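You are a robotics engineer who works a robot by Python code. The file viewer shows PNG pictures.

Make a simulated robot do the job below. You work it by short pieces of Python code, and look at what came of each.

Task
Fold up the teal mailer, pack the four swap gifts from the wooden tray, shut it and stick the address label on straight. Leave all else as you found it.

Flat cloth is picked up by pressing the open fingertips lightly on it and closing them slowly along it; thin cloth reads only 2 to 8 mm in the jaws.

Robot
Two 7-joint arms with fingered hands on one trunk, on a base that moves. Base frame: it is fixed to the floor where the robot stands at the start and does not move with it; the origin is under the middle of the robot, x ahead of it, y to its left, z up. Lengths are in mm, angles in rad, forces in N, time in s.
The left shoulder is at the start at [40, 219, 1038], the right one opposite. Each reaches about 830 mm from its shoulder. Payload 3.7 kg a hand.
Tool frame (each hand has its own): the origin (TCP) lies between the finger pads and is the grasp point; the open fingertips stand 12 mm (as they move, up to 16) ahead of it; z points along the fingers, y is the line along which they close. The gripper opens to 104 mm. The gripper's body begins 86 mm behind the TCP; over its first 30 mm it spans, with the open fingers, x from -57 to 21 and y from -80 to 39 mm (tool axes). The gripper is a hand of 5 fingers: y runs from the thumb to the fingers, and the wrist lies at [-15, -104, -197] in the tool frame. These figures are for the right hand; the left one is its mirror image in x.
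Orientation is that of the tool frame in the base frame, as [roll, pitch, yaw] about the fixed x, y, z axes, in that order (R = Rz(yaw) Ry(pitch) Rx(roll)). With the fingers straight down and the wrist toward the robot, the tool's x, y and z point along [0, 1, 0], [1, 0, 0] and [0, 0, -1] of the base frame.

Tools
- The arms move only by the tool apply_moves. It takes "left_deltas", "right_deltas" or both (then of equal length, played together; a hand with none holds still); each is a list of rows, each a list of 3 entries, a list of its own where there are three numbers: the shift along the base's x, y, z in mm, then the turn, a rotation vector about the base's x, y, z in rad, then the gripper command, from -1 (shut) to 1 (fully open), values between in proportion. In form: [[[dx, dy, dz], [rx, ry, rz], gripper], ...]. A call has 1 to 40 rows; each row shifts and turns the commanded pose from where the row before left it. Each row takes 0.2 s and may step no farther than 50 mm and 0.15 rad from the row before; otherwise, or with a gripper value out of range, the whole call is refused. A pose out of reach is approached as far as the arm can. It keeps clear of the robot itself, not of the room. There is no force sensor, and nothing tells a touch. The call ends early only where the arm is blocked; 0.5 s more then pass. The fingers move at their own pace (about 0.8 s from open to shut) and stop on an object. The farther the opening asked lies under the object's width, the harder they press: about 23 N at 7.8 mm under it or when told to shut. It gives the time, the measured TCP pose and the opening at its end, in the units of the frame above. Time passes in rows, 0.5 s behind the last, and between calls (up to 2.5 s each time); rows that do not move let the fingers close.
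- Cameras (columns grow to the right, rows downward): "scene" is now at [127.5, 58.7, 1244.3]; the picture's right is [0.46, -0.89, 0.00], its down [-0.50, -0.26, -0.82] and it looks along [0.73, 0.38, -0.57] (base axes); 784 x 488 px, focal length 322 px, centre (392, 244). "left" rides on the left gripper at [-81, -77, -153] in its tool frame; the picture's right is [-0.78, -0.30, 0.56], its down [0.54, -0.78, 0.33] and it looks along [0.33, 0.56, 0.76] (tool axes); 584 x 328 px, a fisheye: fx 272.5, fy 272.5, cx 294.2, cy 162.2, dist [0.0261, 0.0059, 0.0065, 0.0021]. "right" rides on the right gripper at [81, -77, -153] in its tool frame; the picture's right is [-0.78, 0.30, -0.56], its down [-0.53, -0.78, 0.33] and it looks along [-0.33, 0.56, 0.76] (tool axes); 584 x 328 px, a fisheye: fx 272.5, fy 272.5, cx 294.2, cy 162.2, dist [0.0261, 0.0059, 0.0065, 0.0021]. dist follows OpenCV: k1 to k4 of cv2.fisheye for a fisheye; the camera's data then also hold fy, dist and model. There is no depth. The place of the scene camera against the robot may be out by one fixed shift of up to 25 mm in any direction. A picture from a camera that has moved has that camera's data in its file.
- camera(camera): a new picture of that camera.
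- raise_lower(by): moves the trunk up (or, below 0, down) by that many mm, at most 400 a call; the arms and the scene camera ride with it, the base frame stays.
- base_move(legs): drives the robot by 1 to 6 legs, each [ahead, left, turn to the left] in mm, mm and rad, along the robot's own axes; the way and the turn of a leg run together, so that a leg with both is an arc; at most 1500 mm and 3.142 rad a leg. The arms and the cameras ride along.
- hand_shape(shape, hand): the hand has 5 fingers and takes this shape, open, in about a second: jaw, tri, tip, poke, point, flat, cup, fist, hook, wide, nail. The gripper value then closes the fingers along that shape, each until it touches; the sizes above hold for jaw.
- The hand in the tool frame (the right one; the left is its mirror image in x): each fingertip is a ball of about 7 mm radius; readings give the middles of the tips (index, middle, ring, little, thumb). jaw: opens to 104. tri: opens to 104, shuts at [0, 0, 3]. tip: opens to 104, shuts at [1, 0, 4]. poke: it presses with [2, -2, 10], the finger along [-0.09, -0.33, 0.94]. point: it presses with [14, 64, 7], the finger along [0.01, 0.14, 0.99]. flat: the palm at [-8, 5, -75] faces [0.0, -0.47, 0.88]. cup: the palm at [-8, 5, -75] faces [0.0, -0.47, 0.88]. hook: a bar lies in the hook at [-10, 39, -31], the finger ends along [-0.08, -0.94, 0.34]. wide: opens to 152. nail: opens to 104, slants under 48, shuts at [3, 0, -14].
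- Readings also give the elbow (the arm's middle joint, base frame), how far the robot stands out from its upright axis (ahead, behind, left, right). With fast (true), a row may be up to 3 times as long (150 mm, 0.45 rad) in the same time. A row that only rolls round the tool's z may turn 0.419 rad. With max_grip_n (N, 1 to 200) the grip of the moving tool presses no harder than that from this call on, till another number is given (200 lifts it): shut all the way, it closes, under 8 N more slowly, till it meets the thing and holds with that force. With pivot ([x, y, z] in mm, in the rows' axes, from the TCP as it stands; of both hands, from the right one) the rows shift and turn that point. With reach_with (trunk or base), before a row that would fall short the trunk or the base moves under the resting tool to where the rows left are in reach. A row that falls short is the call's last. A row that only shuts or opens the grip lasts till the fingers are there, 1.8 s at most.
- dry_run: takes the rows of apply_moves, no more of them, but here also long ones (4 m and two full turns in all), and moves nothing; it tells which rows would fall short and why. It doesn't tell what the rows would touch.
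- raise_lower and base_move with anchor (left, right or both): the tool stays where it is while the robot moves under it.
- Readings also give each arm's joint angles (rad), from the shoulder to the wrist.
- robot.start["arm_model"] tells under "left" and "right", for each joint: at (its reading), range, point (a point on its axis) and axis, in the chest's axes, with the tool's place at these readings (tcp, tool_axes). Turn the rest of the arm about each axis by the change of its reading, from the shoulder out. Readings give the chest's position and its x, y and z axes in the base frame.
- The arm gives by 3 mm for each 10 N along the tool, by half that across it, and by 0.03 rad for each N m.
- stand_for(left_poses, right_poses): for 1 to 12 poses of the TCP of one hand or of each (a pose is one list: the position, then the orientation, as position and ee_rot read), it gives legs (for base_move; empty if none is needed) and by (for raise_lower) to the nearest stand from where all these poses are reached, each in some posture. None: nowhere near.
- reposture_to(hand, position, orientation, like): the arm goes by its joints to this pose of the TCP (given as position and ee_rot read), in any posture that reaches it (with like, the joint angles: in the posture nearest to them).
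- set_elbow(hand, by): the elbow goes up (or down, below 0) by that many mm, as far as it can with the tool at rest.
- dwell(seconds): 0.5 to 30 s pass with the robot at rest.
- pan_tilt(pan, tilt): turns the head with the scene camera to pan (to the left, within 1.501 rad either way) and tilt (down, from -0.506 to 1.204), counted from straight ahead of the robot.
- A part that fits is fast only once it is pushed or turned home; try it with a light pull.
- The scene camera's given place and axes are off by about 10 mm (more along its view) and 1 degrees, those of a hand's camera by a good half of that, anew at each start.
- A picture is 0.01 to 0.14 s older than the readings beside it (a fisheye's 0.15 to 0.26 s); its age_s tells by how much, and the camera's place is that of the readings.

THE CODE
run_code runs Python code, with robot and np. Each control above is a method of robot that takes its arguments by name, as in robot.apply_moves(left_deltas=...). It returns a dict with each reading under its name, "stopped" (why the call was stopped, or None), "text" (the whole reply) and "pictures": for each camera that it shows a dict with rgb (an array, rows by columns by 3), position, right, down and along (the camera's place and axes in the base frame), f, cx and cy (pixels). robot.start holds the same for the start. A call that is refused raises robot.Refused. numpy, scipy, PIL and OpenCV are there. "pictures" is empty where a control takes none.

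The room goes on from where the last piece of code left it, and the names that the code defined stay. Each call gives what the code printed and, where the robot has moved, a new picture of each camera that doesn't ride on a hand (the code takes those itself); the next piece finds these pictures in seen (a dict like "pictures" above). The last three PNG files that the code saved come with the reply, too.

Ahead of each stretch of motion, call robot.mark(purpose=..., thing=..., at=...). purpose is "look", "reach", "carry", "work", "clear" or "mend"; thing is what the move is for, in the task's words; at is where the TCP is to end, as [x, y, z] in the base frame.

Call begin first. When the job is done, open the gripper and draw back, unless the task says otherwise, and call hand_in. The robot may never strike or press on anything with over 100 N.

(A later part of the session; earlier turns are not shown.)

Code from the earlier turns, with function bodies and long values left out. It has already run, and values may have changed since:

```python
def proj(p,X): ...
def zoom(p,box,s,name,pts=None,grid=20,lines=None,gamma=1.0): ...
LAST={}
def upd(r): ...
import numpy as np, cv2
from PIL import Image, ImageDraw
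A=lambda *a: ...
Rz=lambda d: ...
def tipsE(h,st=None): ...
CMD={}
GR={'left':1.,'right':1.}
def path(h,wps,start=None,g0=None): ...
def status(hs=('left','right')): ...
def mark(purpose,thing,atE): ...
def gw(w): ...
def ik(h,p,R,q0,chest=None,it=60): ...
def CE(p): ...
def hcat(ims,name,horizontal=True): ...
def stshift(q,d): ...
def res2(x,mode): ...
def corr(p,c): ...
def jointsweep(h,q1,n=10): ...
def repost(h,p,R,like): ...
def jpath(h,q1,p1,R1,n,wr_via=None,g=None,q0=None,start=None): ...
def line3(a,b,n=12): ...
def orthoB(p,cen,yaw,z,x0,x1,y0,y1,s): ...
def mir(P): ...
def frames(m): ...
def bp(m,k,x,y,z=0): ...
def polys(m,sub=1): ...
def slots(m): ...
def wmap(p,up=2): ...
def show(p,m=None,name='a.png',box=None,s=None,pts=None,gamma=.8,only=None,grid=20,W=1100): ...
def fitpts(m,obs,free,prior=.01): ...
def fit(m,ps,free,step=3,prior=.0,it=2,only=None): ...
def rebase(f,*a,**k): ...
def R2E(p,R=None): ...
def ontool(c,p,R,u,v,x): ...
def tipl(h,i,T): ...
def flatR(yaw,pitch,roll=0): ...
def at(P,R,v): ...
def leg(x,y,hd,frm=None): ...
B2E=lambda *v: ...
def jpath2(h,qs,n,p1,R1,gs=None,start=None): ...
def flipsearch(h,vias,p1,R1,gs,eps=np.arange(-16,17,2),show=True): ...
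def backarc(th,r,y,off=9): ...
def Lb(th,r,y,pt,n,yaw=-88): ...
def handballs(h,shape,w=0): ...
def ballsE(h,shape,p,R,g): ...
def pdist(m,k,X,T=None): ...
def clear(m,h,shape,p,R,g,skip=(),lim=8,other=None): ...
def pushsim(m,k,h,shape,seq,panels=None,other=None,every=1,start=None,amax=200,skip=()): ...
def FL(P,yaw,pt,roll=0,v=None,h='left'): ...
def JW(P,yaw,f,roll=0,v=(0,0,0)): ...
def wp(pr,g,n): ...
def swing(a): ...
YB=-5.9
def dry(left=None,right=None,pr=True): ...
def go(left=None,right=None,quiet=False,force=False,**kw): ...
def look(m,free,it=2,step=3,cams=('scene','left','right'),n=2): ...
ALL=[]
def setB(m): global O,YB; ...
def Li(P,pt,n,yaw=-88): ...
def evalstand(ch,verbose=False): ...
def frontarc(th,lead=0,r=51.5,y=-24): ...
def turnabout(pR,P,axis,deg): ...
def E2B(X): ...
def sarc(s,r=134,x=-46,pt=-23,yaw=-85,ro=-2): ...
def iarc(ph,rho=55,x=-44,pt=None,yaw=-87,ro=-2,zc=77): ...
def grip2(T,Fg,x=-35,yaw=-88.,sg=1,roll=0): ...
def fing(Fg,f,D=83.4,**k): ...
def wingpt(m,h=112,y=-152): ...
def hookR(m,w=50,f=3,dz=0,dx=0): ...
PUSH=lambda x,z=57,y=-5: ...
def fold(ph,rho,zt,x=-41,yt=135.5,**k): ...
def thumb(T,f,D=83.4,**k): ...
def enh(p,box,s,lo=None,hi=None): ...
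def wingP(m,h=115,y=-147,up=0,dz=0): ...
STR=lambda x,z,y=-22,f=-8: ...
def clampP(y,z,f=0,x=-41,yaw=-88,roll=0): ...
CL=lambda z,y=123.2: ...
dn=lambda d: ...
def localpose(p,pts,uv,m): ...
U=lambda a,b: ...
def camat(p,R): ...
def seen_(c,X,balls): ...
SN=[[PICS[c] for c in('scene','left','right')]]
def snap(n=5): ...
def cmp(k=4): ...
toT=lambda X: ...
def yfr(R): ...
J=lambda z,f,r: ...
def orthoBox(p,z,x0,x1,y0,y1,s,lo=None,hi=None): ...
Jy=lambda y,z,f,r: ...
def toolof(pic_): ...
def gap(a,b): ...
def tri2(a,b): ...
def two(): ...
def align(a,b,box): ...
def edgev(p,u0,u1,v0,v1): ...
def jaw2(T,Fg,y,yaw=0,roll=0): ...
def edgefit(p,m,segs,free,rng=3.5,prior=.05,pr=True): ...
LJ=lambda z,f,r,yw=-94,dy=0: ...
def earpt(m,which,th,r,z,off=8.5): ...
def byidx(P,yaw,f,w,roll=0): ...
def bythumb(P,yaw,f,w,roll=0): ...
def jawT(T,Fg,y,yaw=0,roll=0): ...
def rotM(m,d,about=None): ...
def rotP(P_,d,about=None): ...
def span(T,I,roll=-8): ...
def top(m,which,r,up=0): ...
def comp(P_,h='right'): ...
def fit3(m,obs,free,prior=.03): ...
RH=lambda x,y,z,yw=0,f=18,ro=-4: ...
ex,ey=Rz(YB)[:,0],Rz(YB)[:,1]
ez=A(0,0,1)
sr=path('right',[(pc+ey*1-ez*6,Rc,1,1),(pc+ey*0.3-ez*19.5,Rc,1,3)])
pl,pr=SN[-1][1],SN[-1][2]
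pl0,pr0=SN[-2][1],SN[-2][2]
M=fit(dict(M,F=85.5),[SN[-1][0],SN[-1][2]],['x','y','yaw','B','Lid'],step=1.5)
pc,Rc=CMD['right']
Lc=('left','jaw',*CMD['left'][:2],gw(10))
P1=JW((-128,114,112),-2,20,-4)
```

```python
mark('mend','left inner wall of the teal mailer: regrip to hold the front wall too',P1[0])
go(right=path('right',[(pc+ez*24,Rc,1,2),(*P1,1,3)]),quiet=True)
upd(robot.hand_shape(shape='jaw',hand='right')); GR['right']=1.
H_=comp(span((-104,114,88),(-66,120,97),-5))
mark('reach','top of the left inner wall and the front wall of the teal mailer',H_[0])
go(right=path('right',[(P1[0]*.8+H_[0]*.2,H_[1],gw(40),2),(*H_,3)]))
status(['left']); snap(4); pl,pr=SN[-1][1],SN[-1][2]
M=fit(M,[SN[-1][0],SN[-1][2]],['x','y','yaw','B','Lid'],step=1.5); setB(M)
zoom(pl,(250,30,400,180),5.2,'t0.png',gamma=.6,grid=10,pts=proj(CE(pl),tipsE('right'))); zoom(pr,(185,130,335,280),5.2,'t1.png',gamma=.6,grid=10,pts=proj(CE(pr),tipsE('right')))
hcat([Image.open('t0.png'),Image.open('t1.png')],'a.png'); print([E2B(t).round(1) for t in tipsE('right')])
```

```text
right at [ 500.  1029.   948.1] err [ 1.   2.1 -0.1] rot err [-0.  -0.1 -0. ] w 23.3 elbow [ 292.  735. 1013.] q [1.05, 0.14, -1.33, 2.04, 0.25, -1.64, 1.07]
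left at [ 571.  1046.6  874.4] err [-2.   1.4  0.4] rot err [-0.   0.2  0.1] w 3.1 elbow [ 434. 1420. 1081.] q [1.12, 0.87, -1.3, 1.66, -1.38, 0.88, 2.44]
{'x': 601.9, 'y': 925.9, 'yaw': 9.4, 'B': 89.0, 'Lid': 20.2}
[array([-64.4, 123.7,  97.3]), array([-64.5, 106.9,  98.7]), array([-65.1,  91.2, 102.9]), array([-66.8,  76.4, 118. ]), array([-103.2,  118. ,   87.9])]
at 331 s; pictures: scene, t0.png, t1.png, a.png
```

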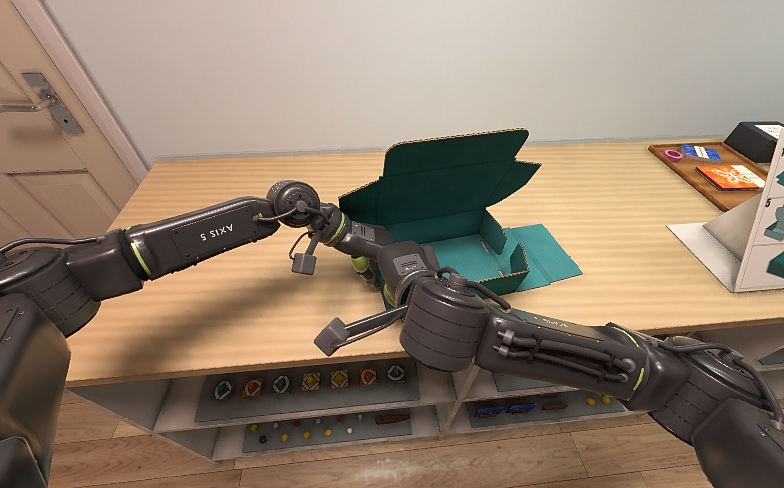

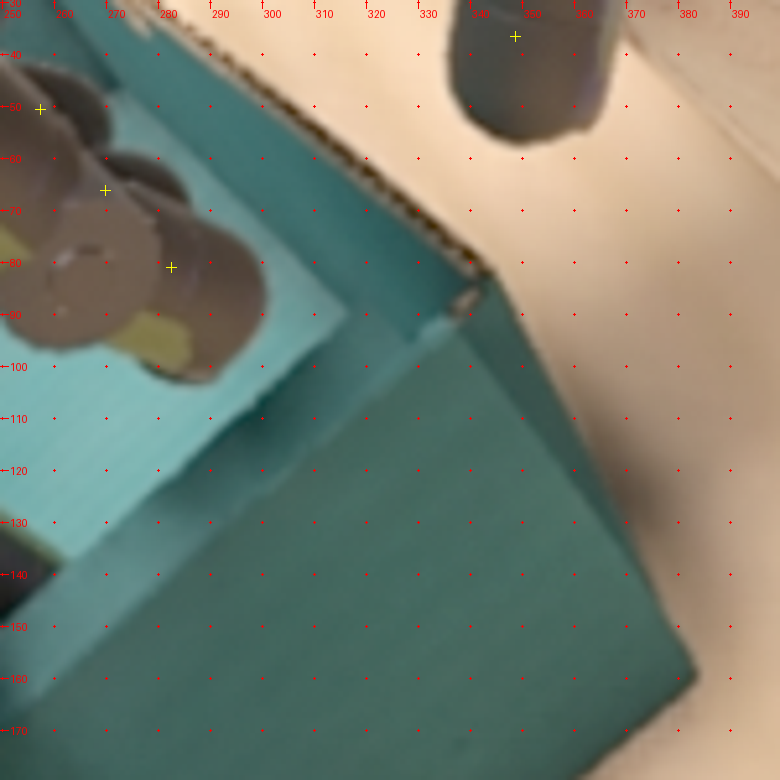

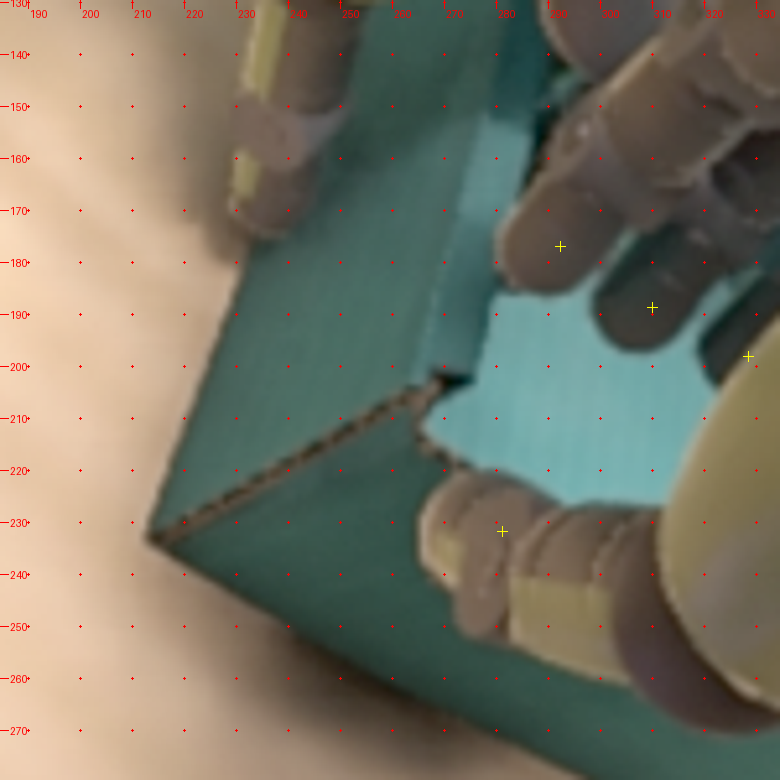

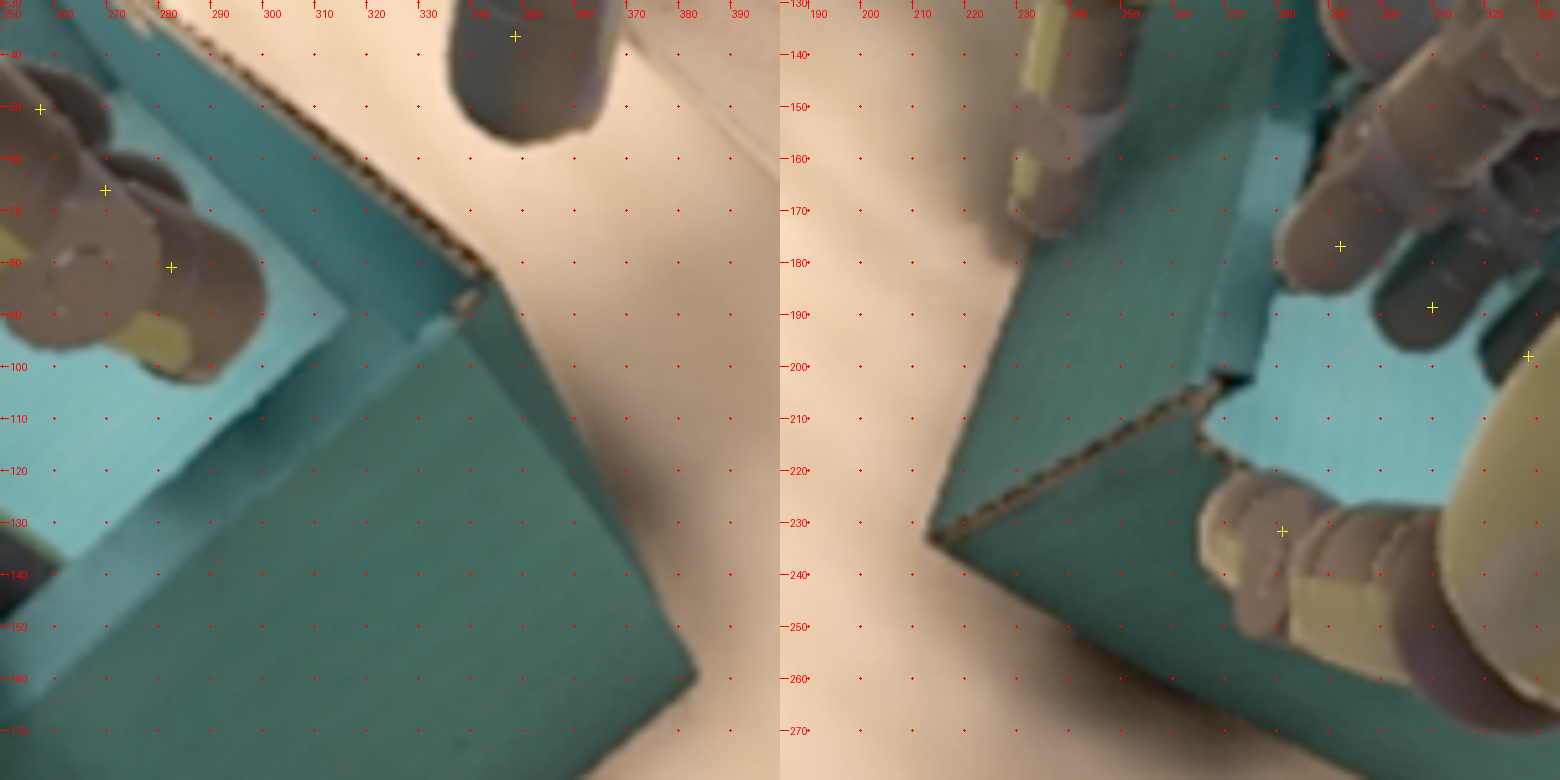

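```python
I_=tri2((320,87.5),(275,201.5))[0]; t_=tri2((285,87),(289,177))[0]; print(I_,t_,E2B(tipsE('right')[0]))
yI=I_[1]-1.5-(t_[1]-E2B(tipsE('right')[0])[1]); dx=I_[0]+78; print(yI,dx)
go(left=[(*CMD['left'],-1)],max_grip_n=6,force=True,quiet=True)
K=[comp(span((tx+dx,yI-6,tz),(-64+dx,yI,iz),-5)) for tx,tz,iz in((-101,77,88),(-90.5,76,87))]
K.append((K[1][0]-ez*15-ey*.7,K[1][1],K[1][2]))
sr=path('right',[(*K[0],1),(*K[1],3),(*K[2],3)])
mark('work','left inner wall of the teal mailer: press its top down',sr[-1][0])
go(right=sr,max_grip_n=200,force=True); status(['left'])
snap(6); pl,pr=SN[-1][1],SN[-1][2]
zoom(pl,(270,40,400,170),6,'t0.png',gamma=.6,grid=10); zoom(pr,(195,130,325,260),6,'t1.png',gamma=.6,grid=10)
hcat([Image.open('t0.png'),Image.open('t1.png')],'a.png'); print([E2B(t).round(1) for t in tipsE('right')],LAST['right_fingertips'])
```

```text
[-75.5 121.2  78.4] [-63.2 124.5  94.6] [-64.4 123.7  97.3]
118.89913550170796 2.5
right at [ 507.4 1026.4  933.5] err [-0.2  3.9 11.4] rot err [ 0.5 -1.2  0.3] w 18.9 elbow [ 272.  712. 1001.] q [0.98, 0.22, -1.44, 2.08, -0.02, -1.48, 1.16]
left at [ 571.6 1047.8  872.8] err [-1.4  2.6 -1.2] rot err [ 0.1 -0.1  0.2] w 5.8 elbow [ 432. 1423. 1080.] q [1.12, 0.87, -1.3, 1.65, -1.38, 0.89, 2.43]
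[array([-63. , 120.6,  84.3]), array([-61.3, 103.9,  85.7]), array([-67.3,  88.2,  88. ]), array([-71.7,  73.1, 101. ]), array([-87.3, 114.1,  74.4])] [[6.2, 13.7, 3.3], [-10.5, 15.7, 4.1], [-26.5, 11.3, 0.6], [-42.6, 13.2, -11.8], [-0.3, -12.5, 1.7]]
at 334 s; pictures: scene, t0.png, t1.png, a.png
```

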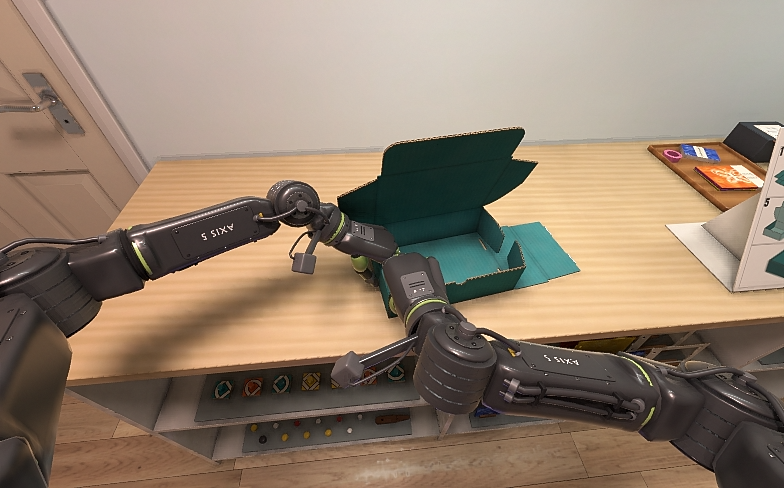

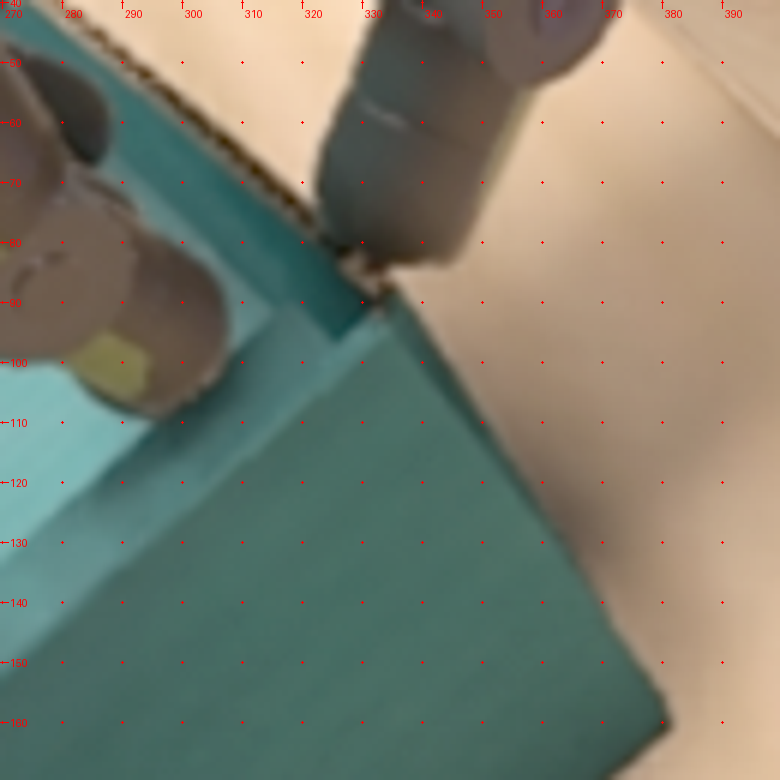

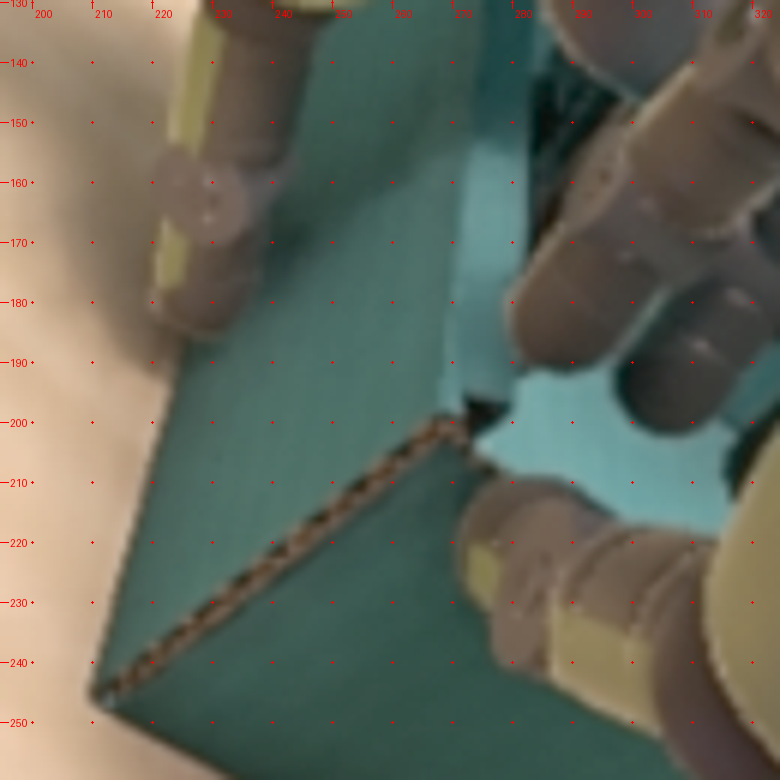

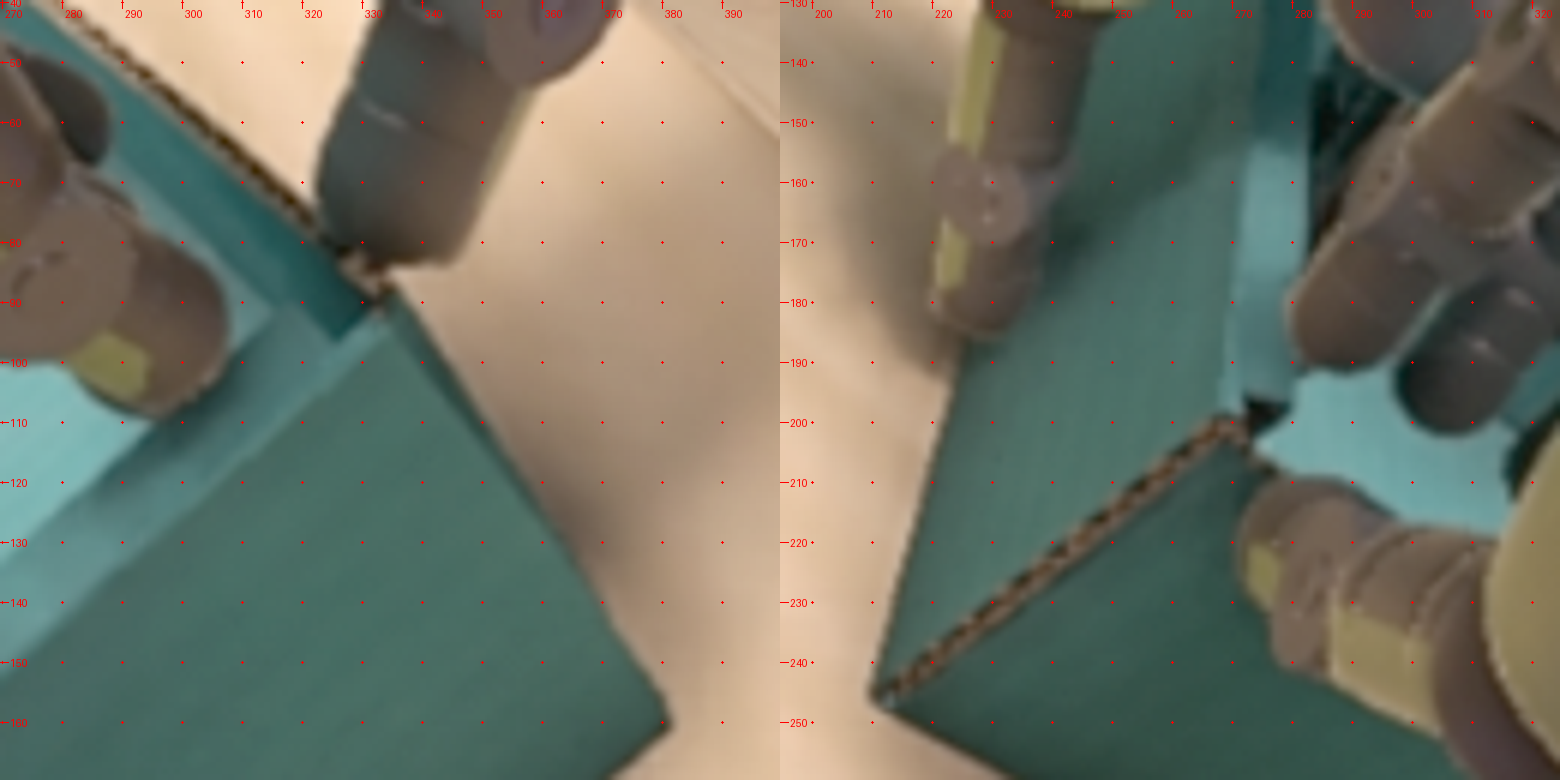

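```python
zoom(pl,(300,70,360,120),14,'t0.png',gamma=.55,grid=5); zoom(pr,(250,175,300,225),14,'t1.png',gamma=.55,grid=5)
pl0,pr0=SN[-2][1],SN[-2][2]
zoom(pl0,(300,70,360,120),14,'t2.png',gamma=.55,grid=5); zoom(pr0,(245,180,295,230),14,'t3.png',gamma=.55,grid=5)
hcat([Image.open('t0.png'),Image.open('t1.png')],'a.png'); hcat([Image.open('t2.png'),Image.open('t3.png')],'b.png')
m=fit(dict(M,F=88),[SN[-1][0]],['x','y','yaw','B','Lid','F'],step=1.5)
edgefit(SN[-1][0],m,[('base',(81.5,-100),(81.5,50),0),('B',(157,-100),(157,50),0)],['x','yaw','B'],rng=2.5);
```

```text
{'x': 605.0, 'y': 929.2, 'yaw': 9.9, 'B': 89.2, 'Lid': 20.5, 'F': 83.6}
{'x': 604.5, 'yaw': 9.1, 'B': 91.7} res [-0.   0.  -0.  -0.   0.1 -0. ]
at 334 s; pictures: t3.png, a.png, b.png
```

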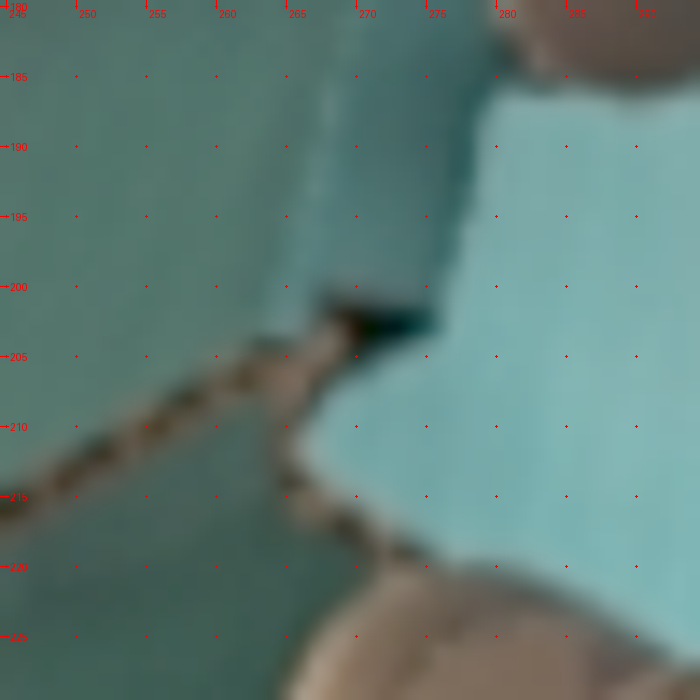

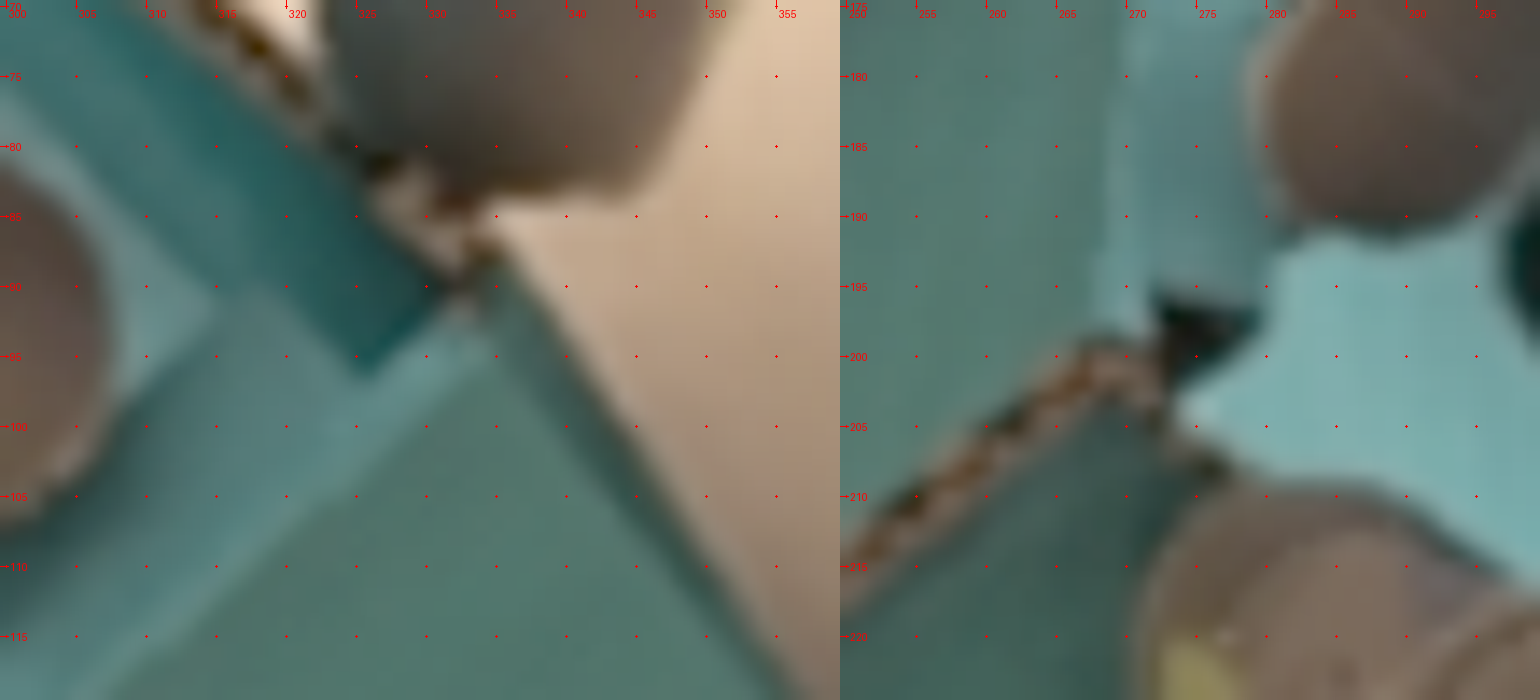

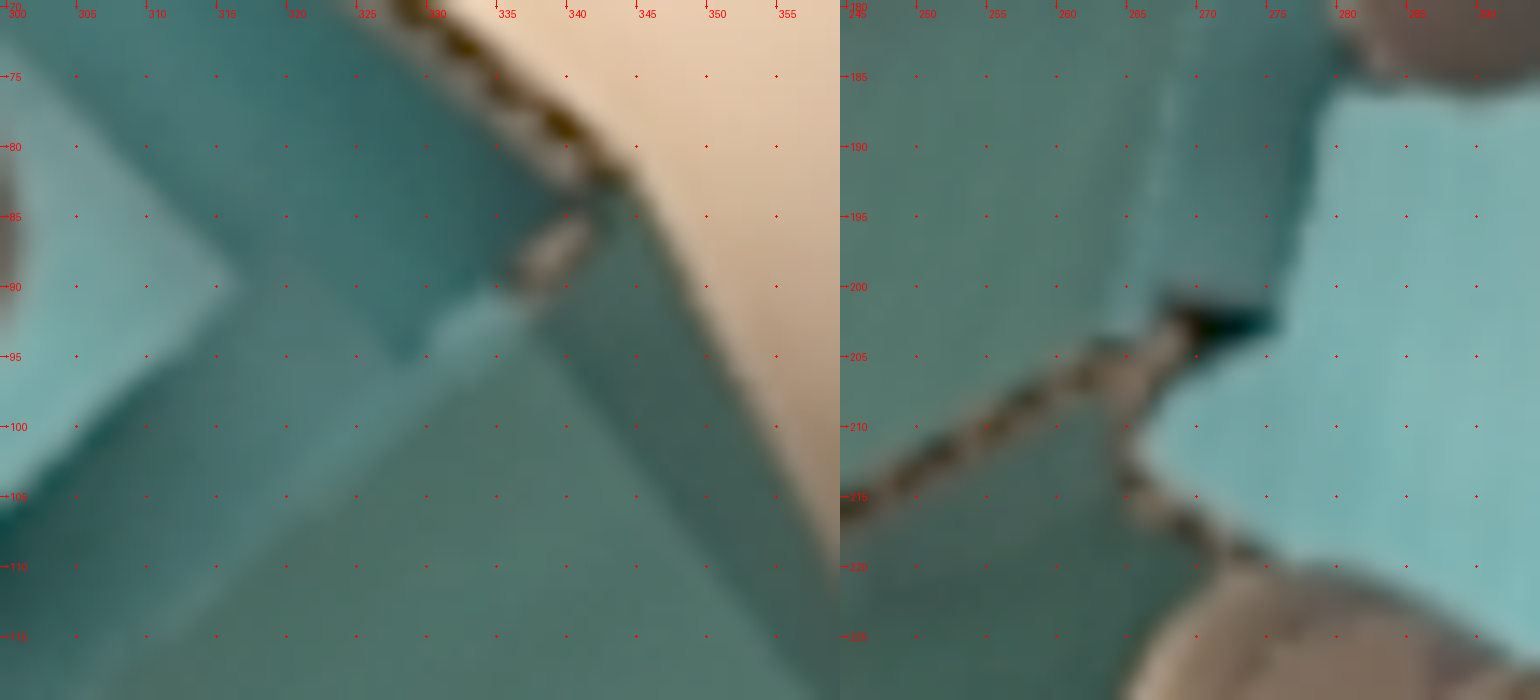

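```python
print(len(ALL))
def sheet(idx,k,name,w=290):
    ims=[]
    for i in idx:
        if len(ALL[i])<=k: continue
        a=ALL[i][k]['rgb']; im=Image.fromarray((255*(a/255)**.7).astype(np.uint8)).resize((w,int(w*a.shape[0]/a.shape[1])),Image.LANCZOS); ImageDraw.Draw(im).text((3,3),str(i),fill=(255,0,0)); ims.append(im)
    n=5; o=Image.new('RGB',(w*n,ims[0].height*(-(-len(ims)//n))))
    for j,im in enumerate(ims): o.paste(im,((j%n)*w,(j//n)*ims[0].height))
    o.save(name)
N=len(ALL)-len(SN)
sheet(range(max(0,N-40),N),1,'a.png'); sheet(range(max(0,N-40),N),2,'b.png')
```

```text
85
at 334 s; pictures: a.png, b.png
```

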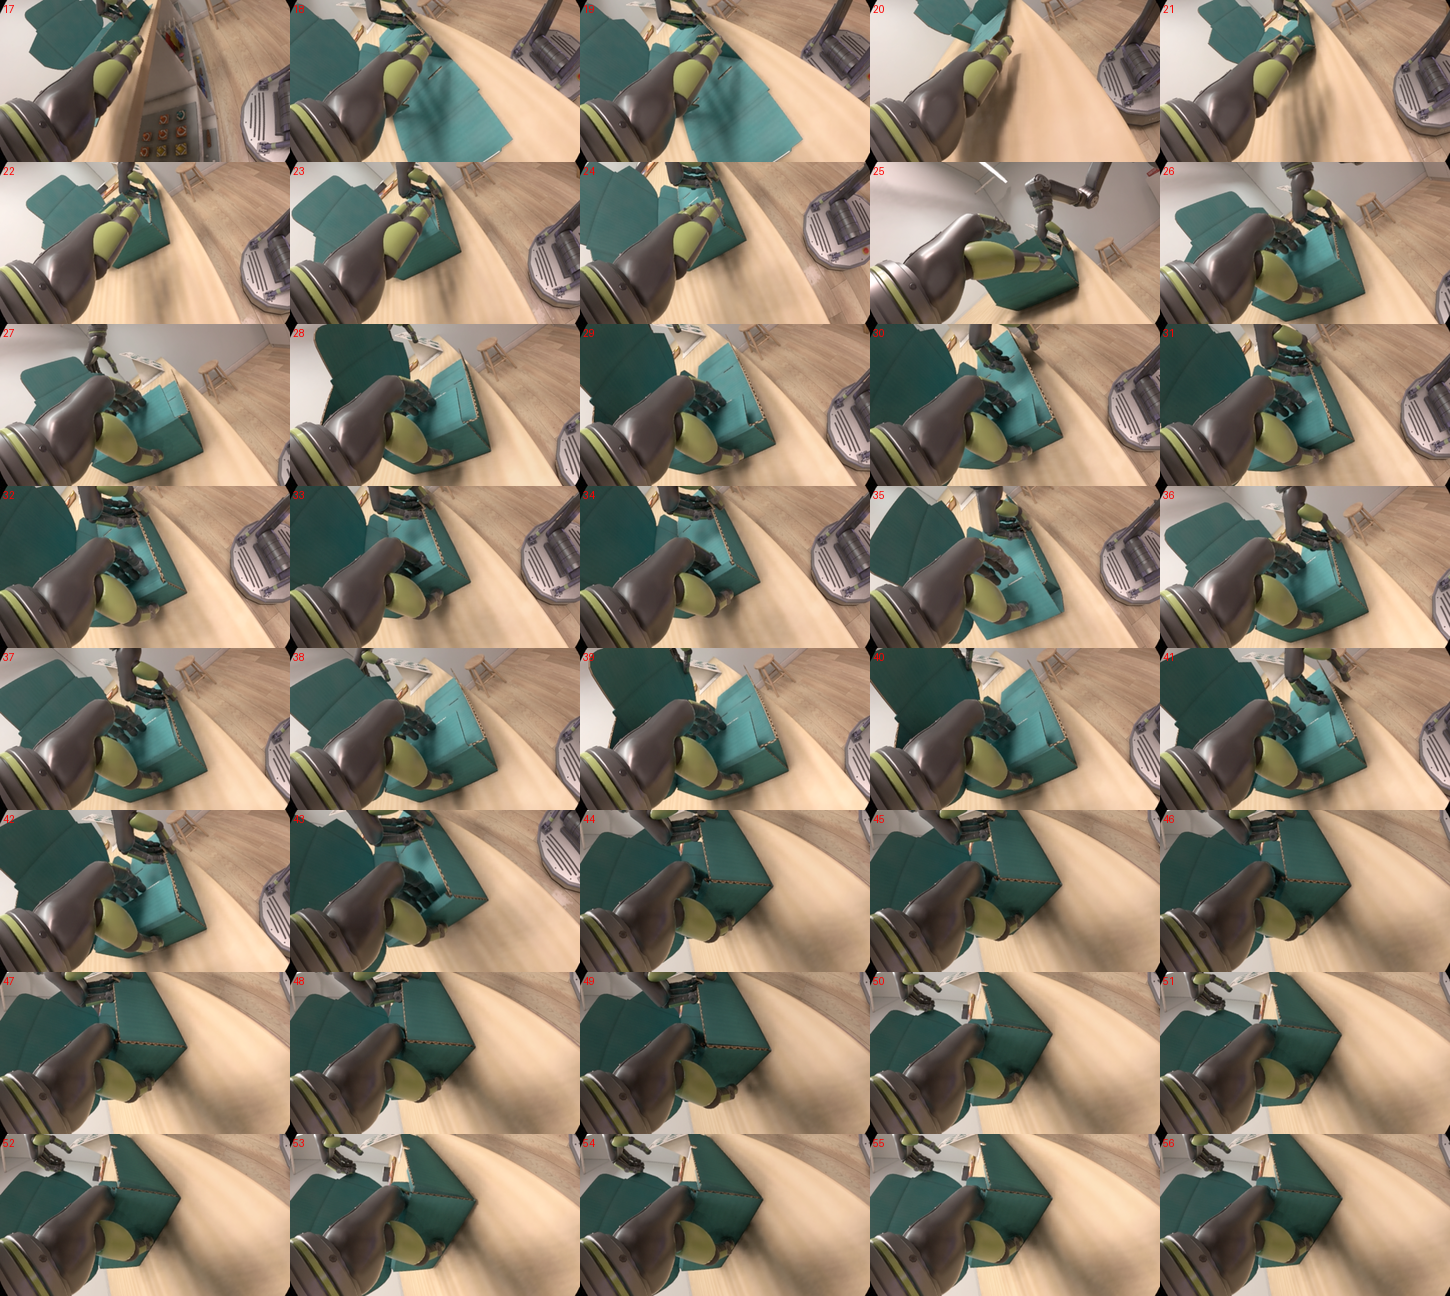

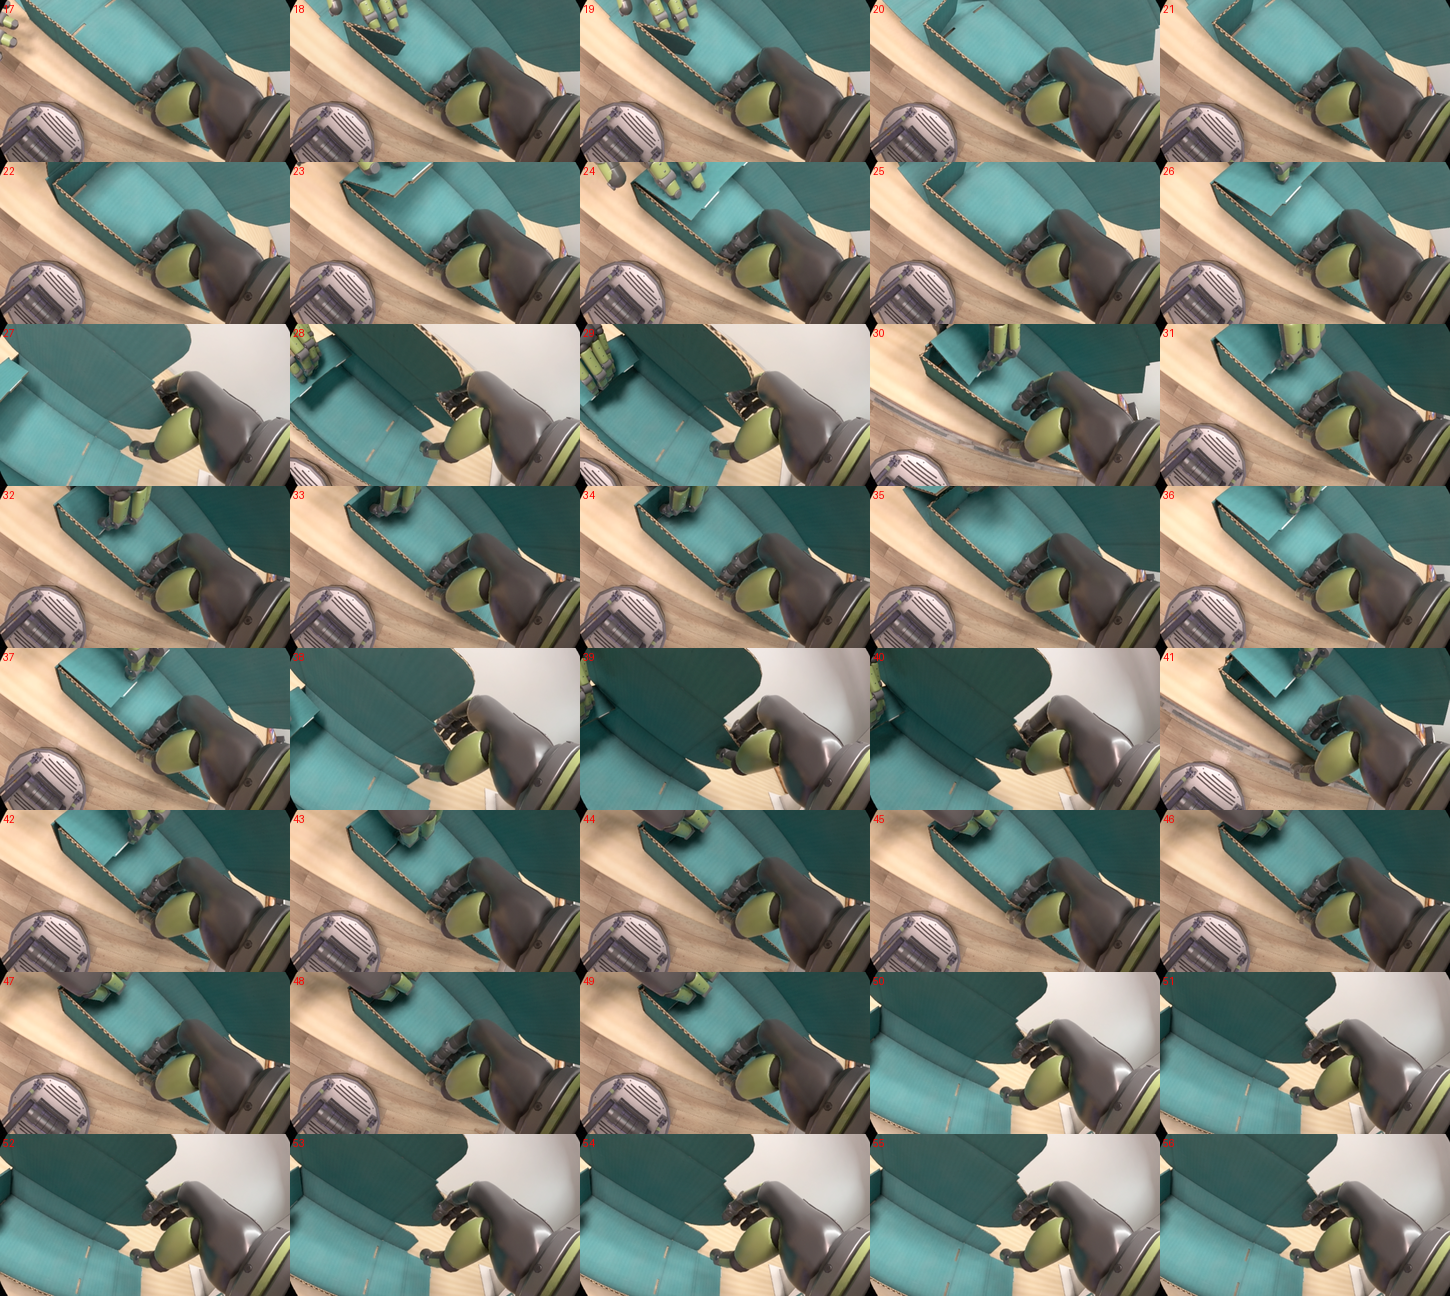

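```python
def crop(i,k,cx,cy,h=32,s=6):
    im=enh(ALL[i][k],(max(0,cx-h),max(0,cy-h),max(0,cx-h)+2*h,max(0,cy-h)+2*h),s); ImageDraw.Draw(im).text((3,3),str(i),fill=(255,0,0)); return im
hcat([crop(i,2,u,v) for i,u,v in((23,105,40),(24,112,48),(26,108,44),(35,80,22))],'t0.png')
hcat([crop(i,2,u,v) for i,u,v in((36,115,35),(37,118,28),(42,110,30),(43,115,35))],'t1.png')
hcat([crop(i,2,u,v) for i,u,v in((31,112,35),(32,115,40),(33,112,42),(34,114,42))],'t2.png')
hcat([Image.open('t%d.png'%k) for k in range(3)],'a.png',False)
hcat([crop(i,1,u,v) for i,u,v in((26,345,160),(27,350,160),(28,350,180),(29,340,180))],'t0.png')
hcat([crop(i,1,u,v) for i,u,v in((31,330,215),(32,320,205),(35,300,215),(42,350,210))],'t1.png')
hcat([Image.open('t%d.png'%k) for k in range(2)],'b.png',False)
Image.open('a.png').save('a.png')
```

```text
at 334 s; pictures: t1.png, b.png, a.png
```

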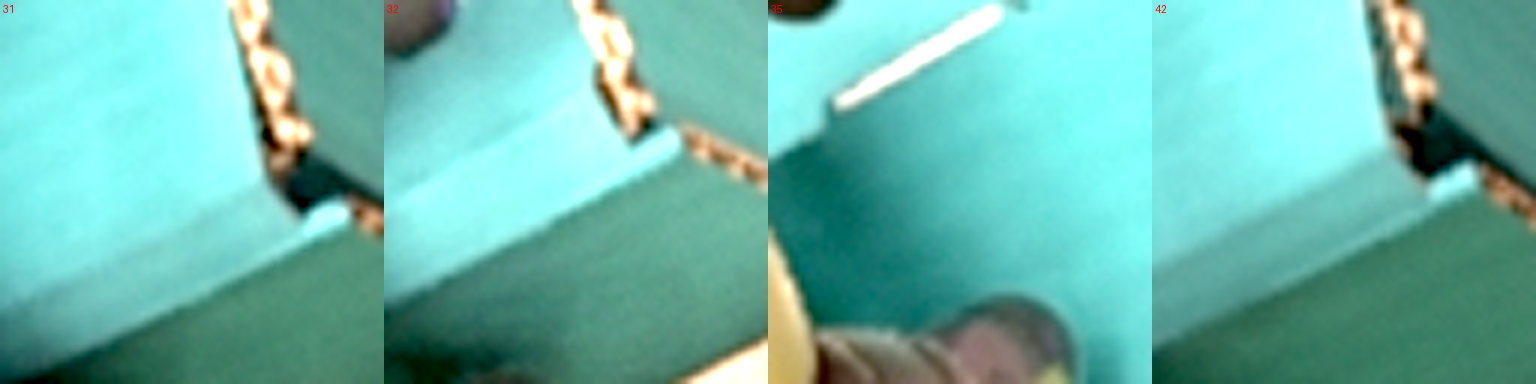

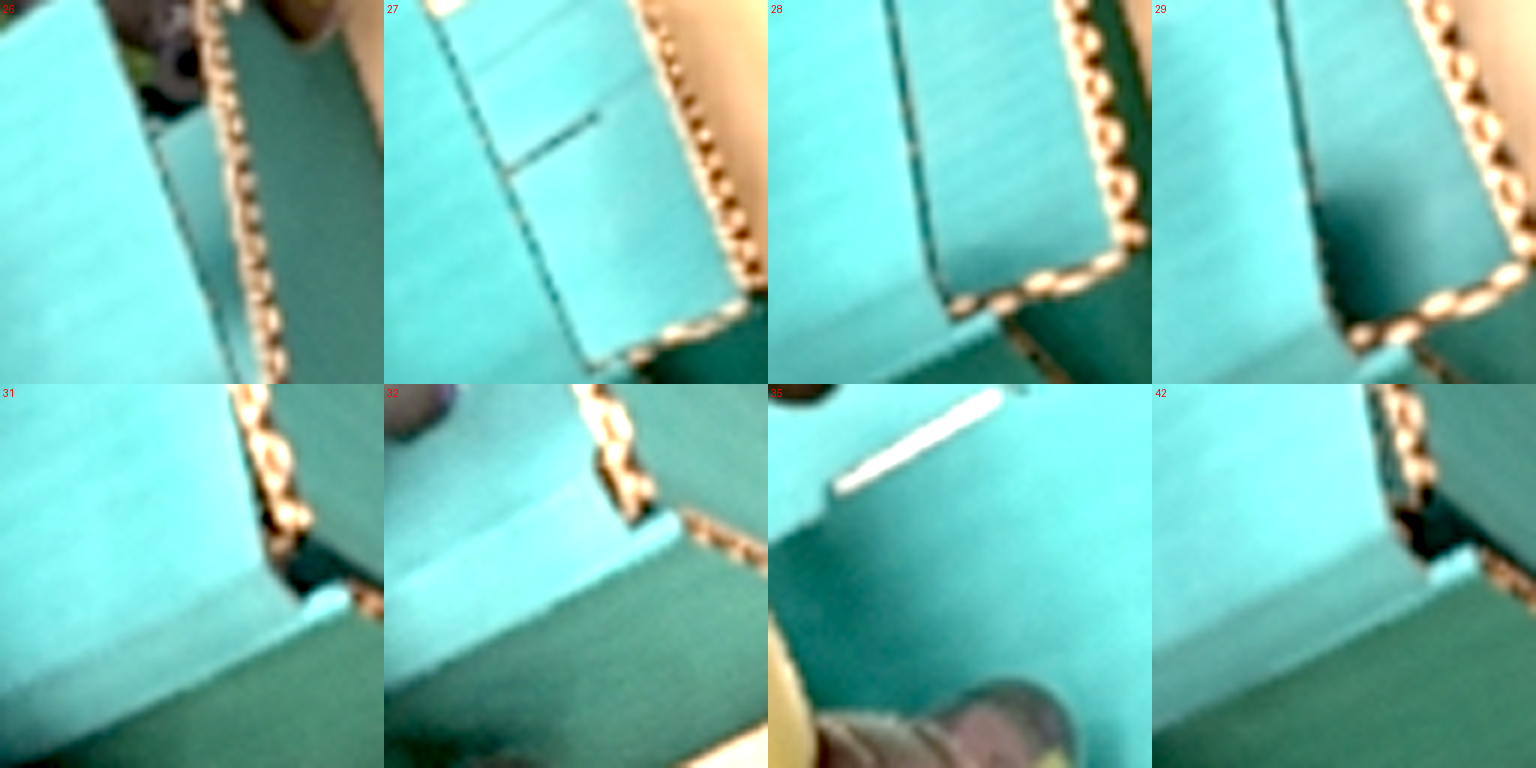

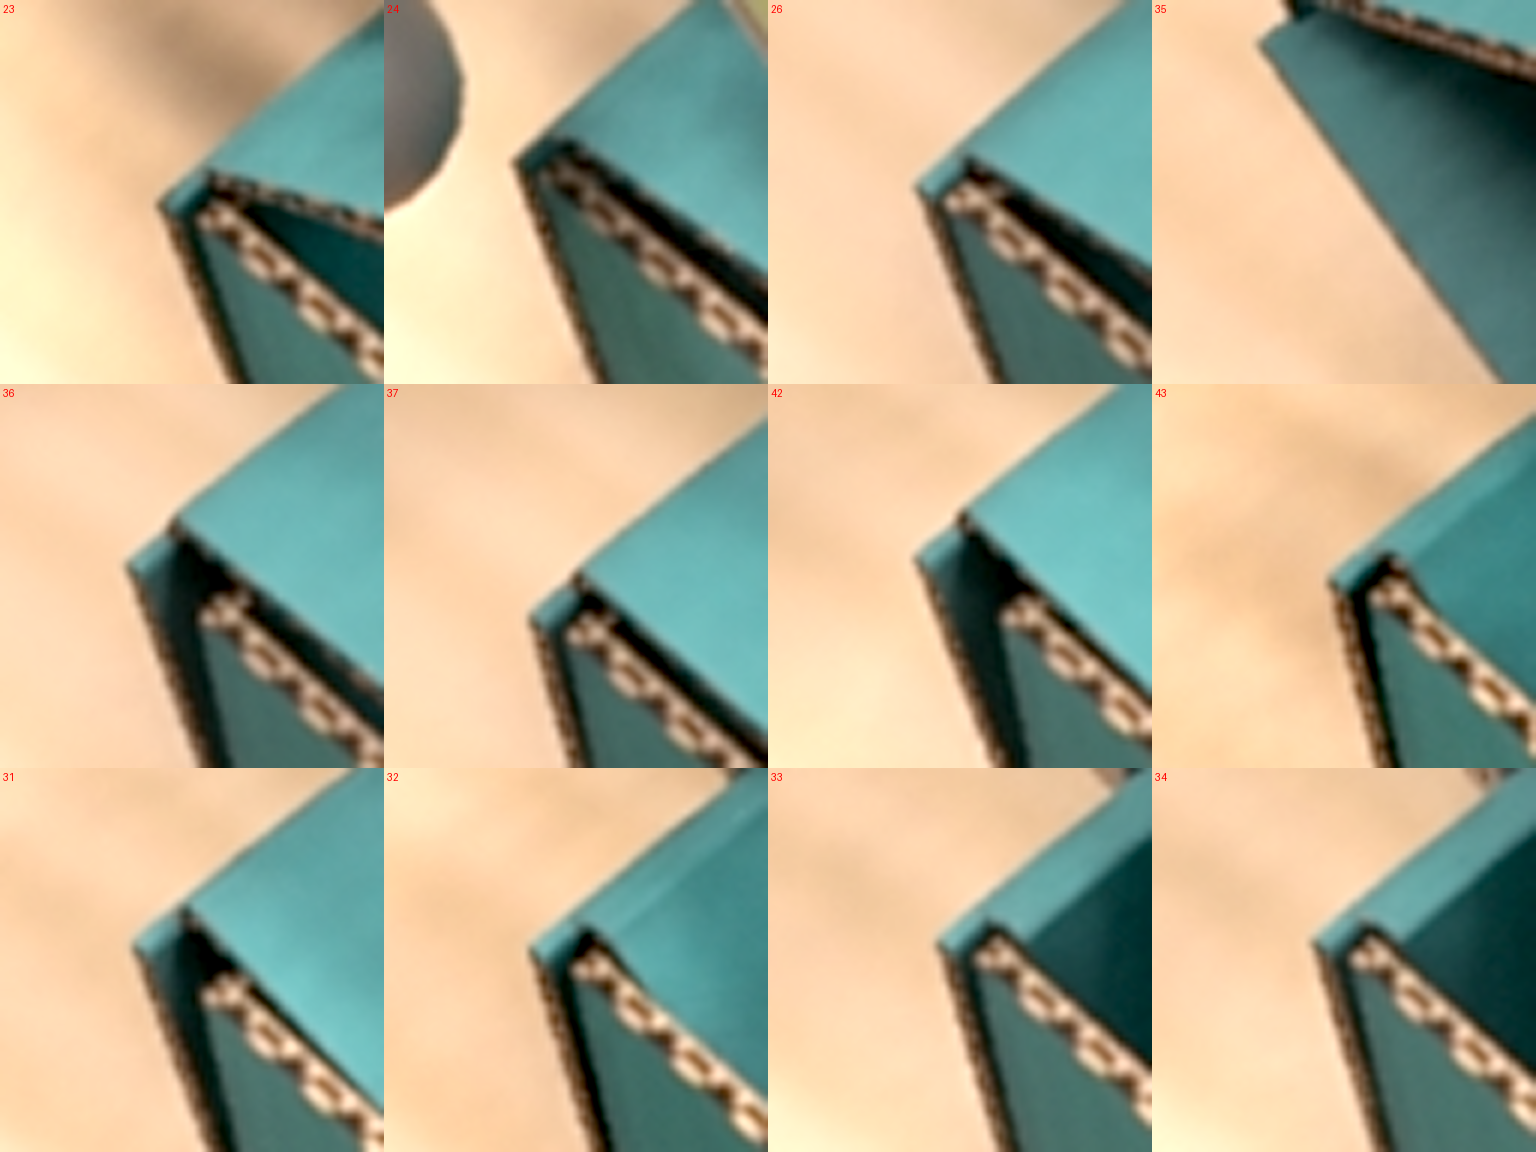

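```python
hcat([crop(i,2,u,v,40,5) for i,u,v in((32,128,52),(33,125,55),(34,127,55),(43,128,48))],'t0.png')
hcat([crop(i,2,u,v,40,5) for i,u,v in((44,128,40),(45,135,42),(46,135,42),(47,135,42))],'t1.png')
hcat([Image.open('t%d.png'%k) for k in range(2)],'a.png',False)
hcat([crop(i,1,u,v,50,5) for i,u,v in((33,300,200),(34,300,200),(43,310,170))],'t0.png')
hcat([crop(i,1,u,v,50,5) for i,u,v in((44,265,140),(45,265,140),(47,250,140))],'t1.png')
hcat([Image.open('t%d.png'%k) for k in range(2)],'b.png',False)
hcat([enh(ALL[i][2],(100,0,260,130),5) for i in(33,34)],'c.png')
Image.open('a.png').save('a.png'); Image.open('b.png').save('b.png')
```

```text
at 334 s; pictures: c.png, a.png, b.png
```

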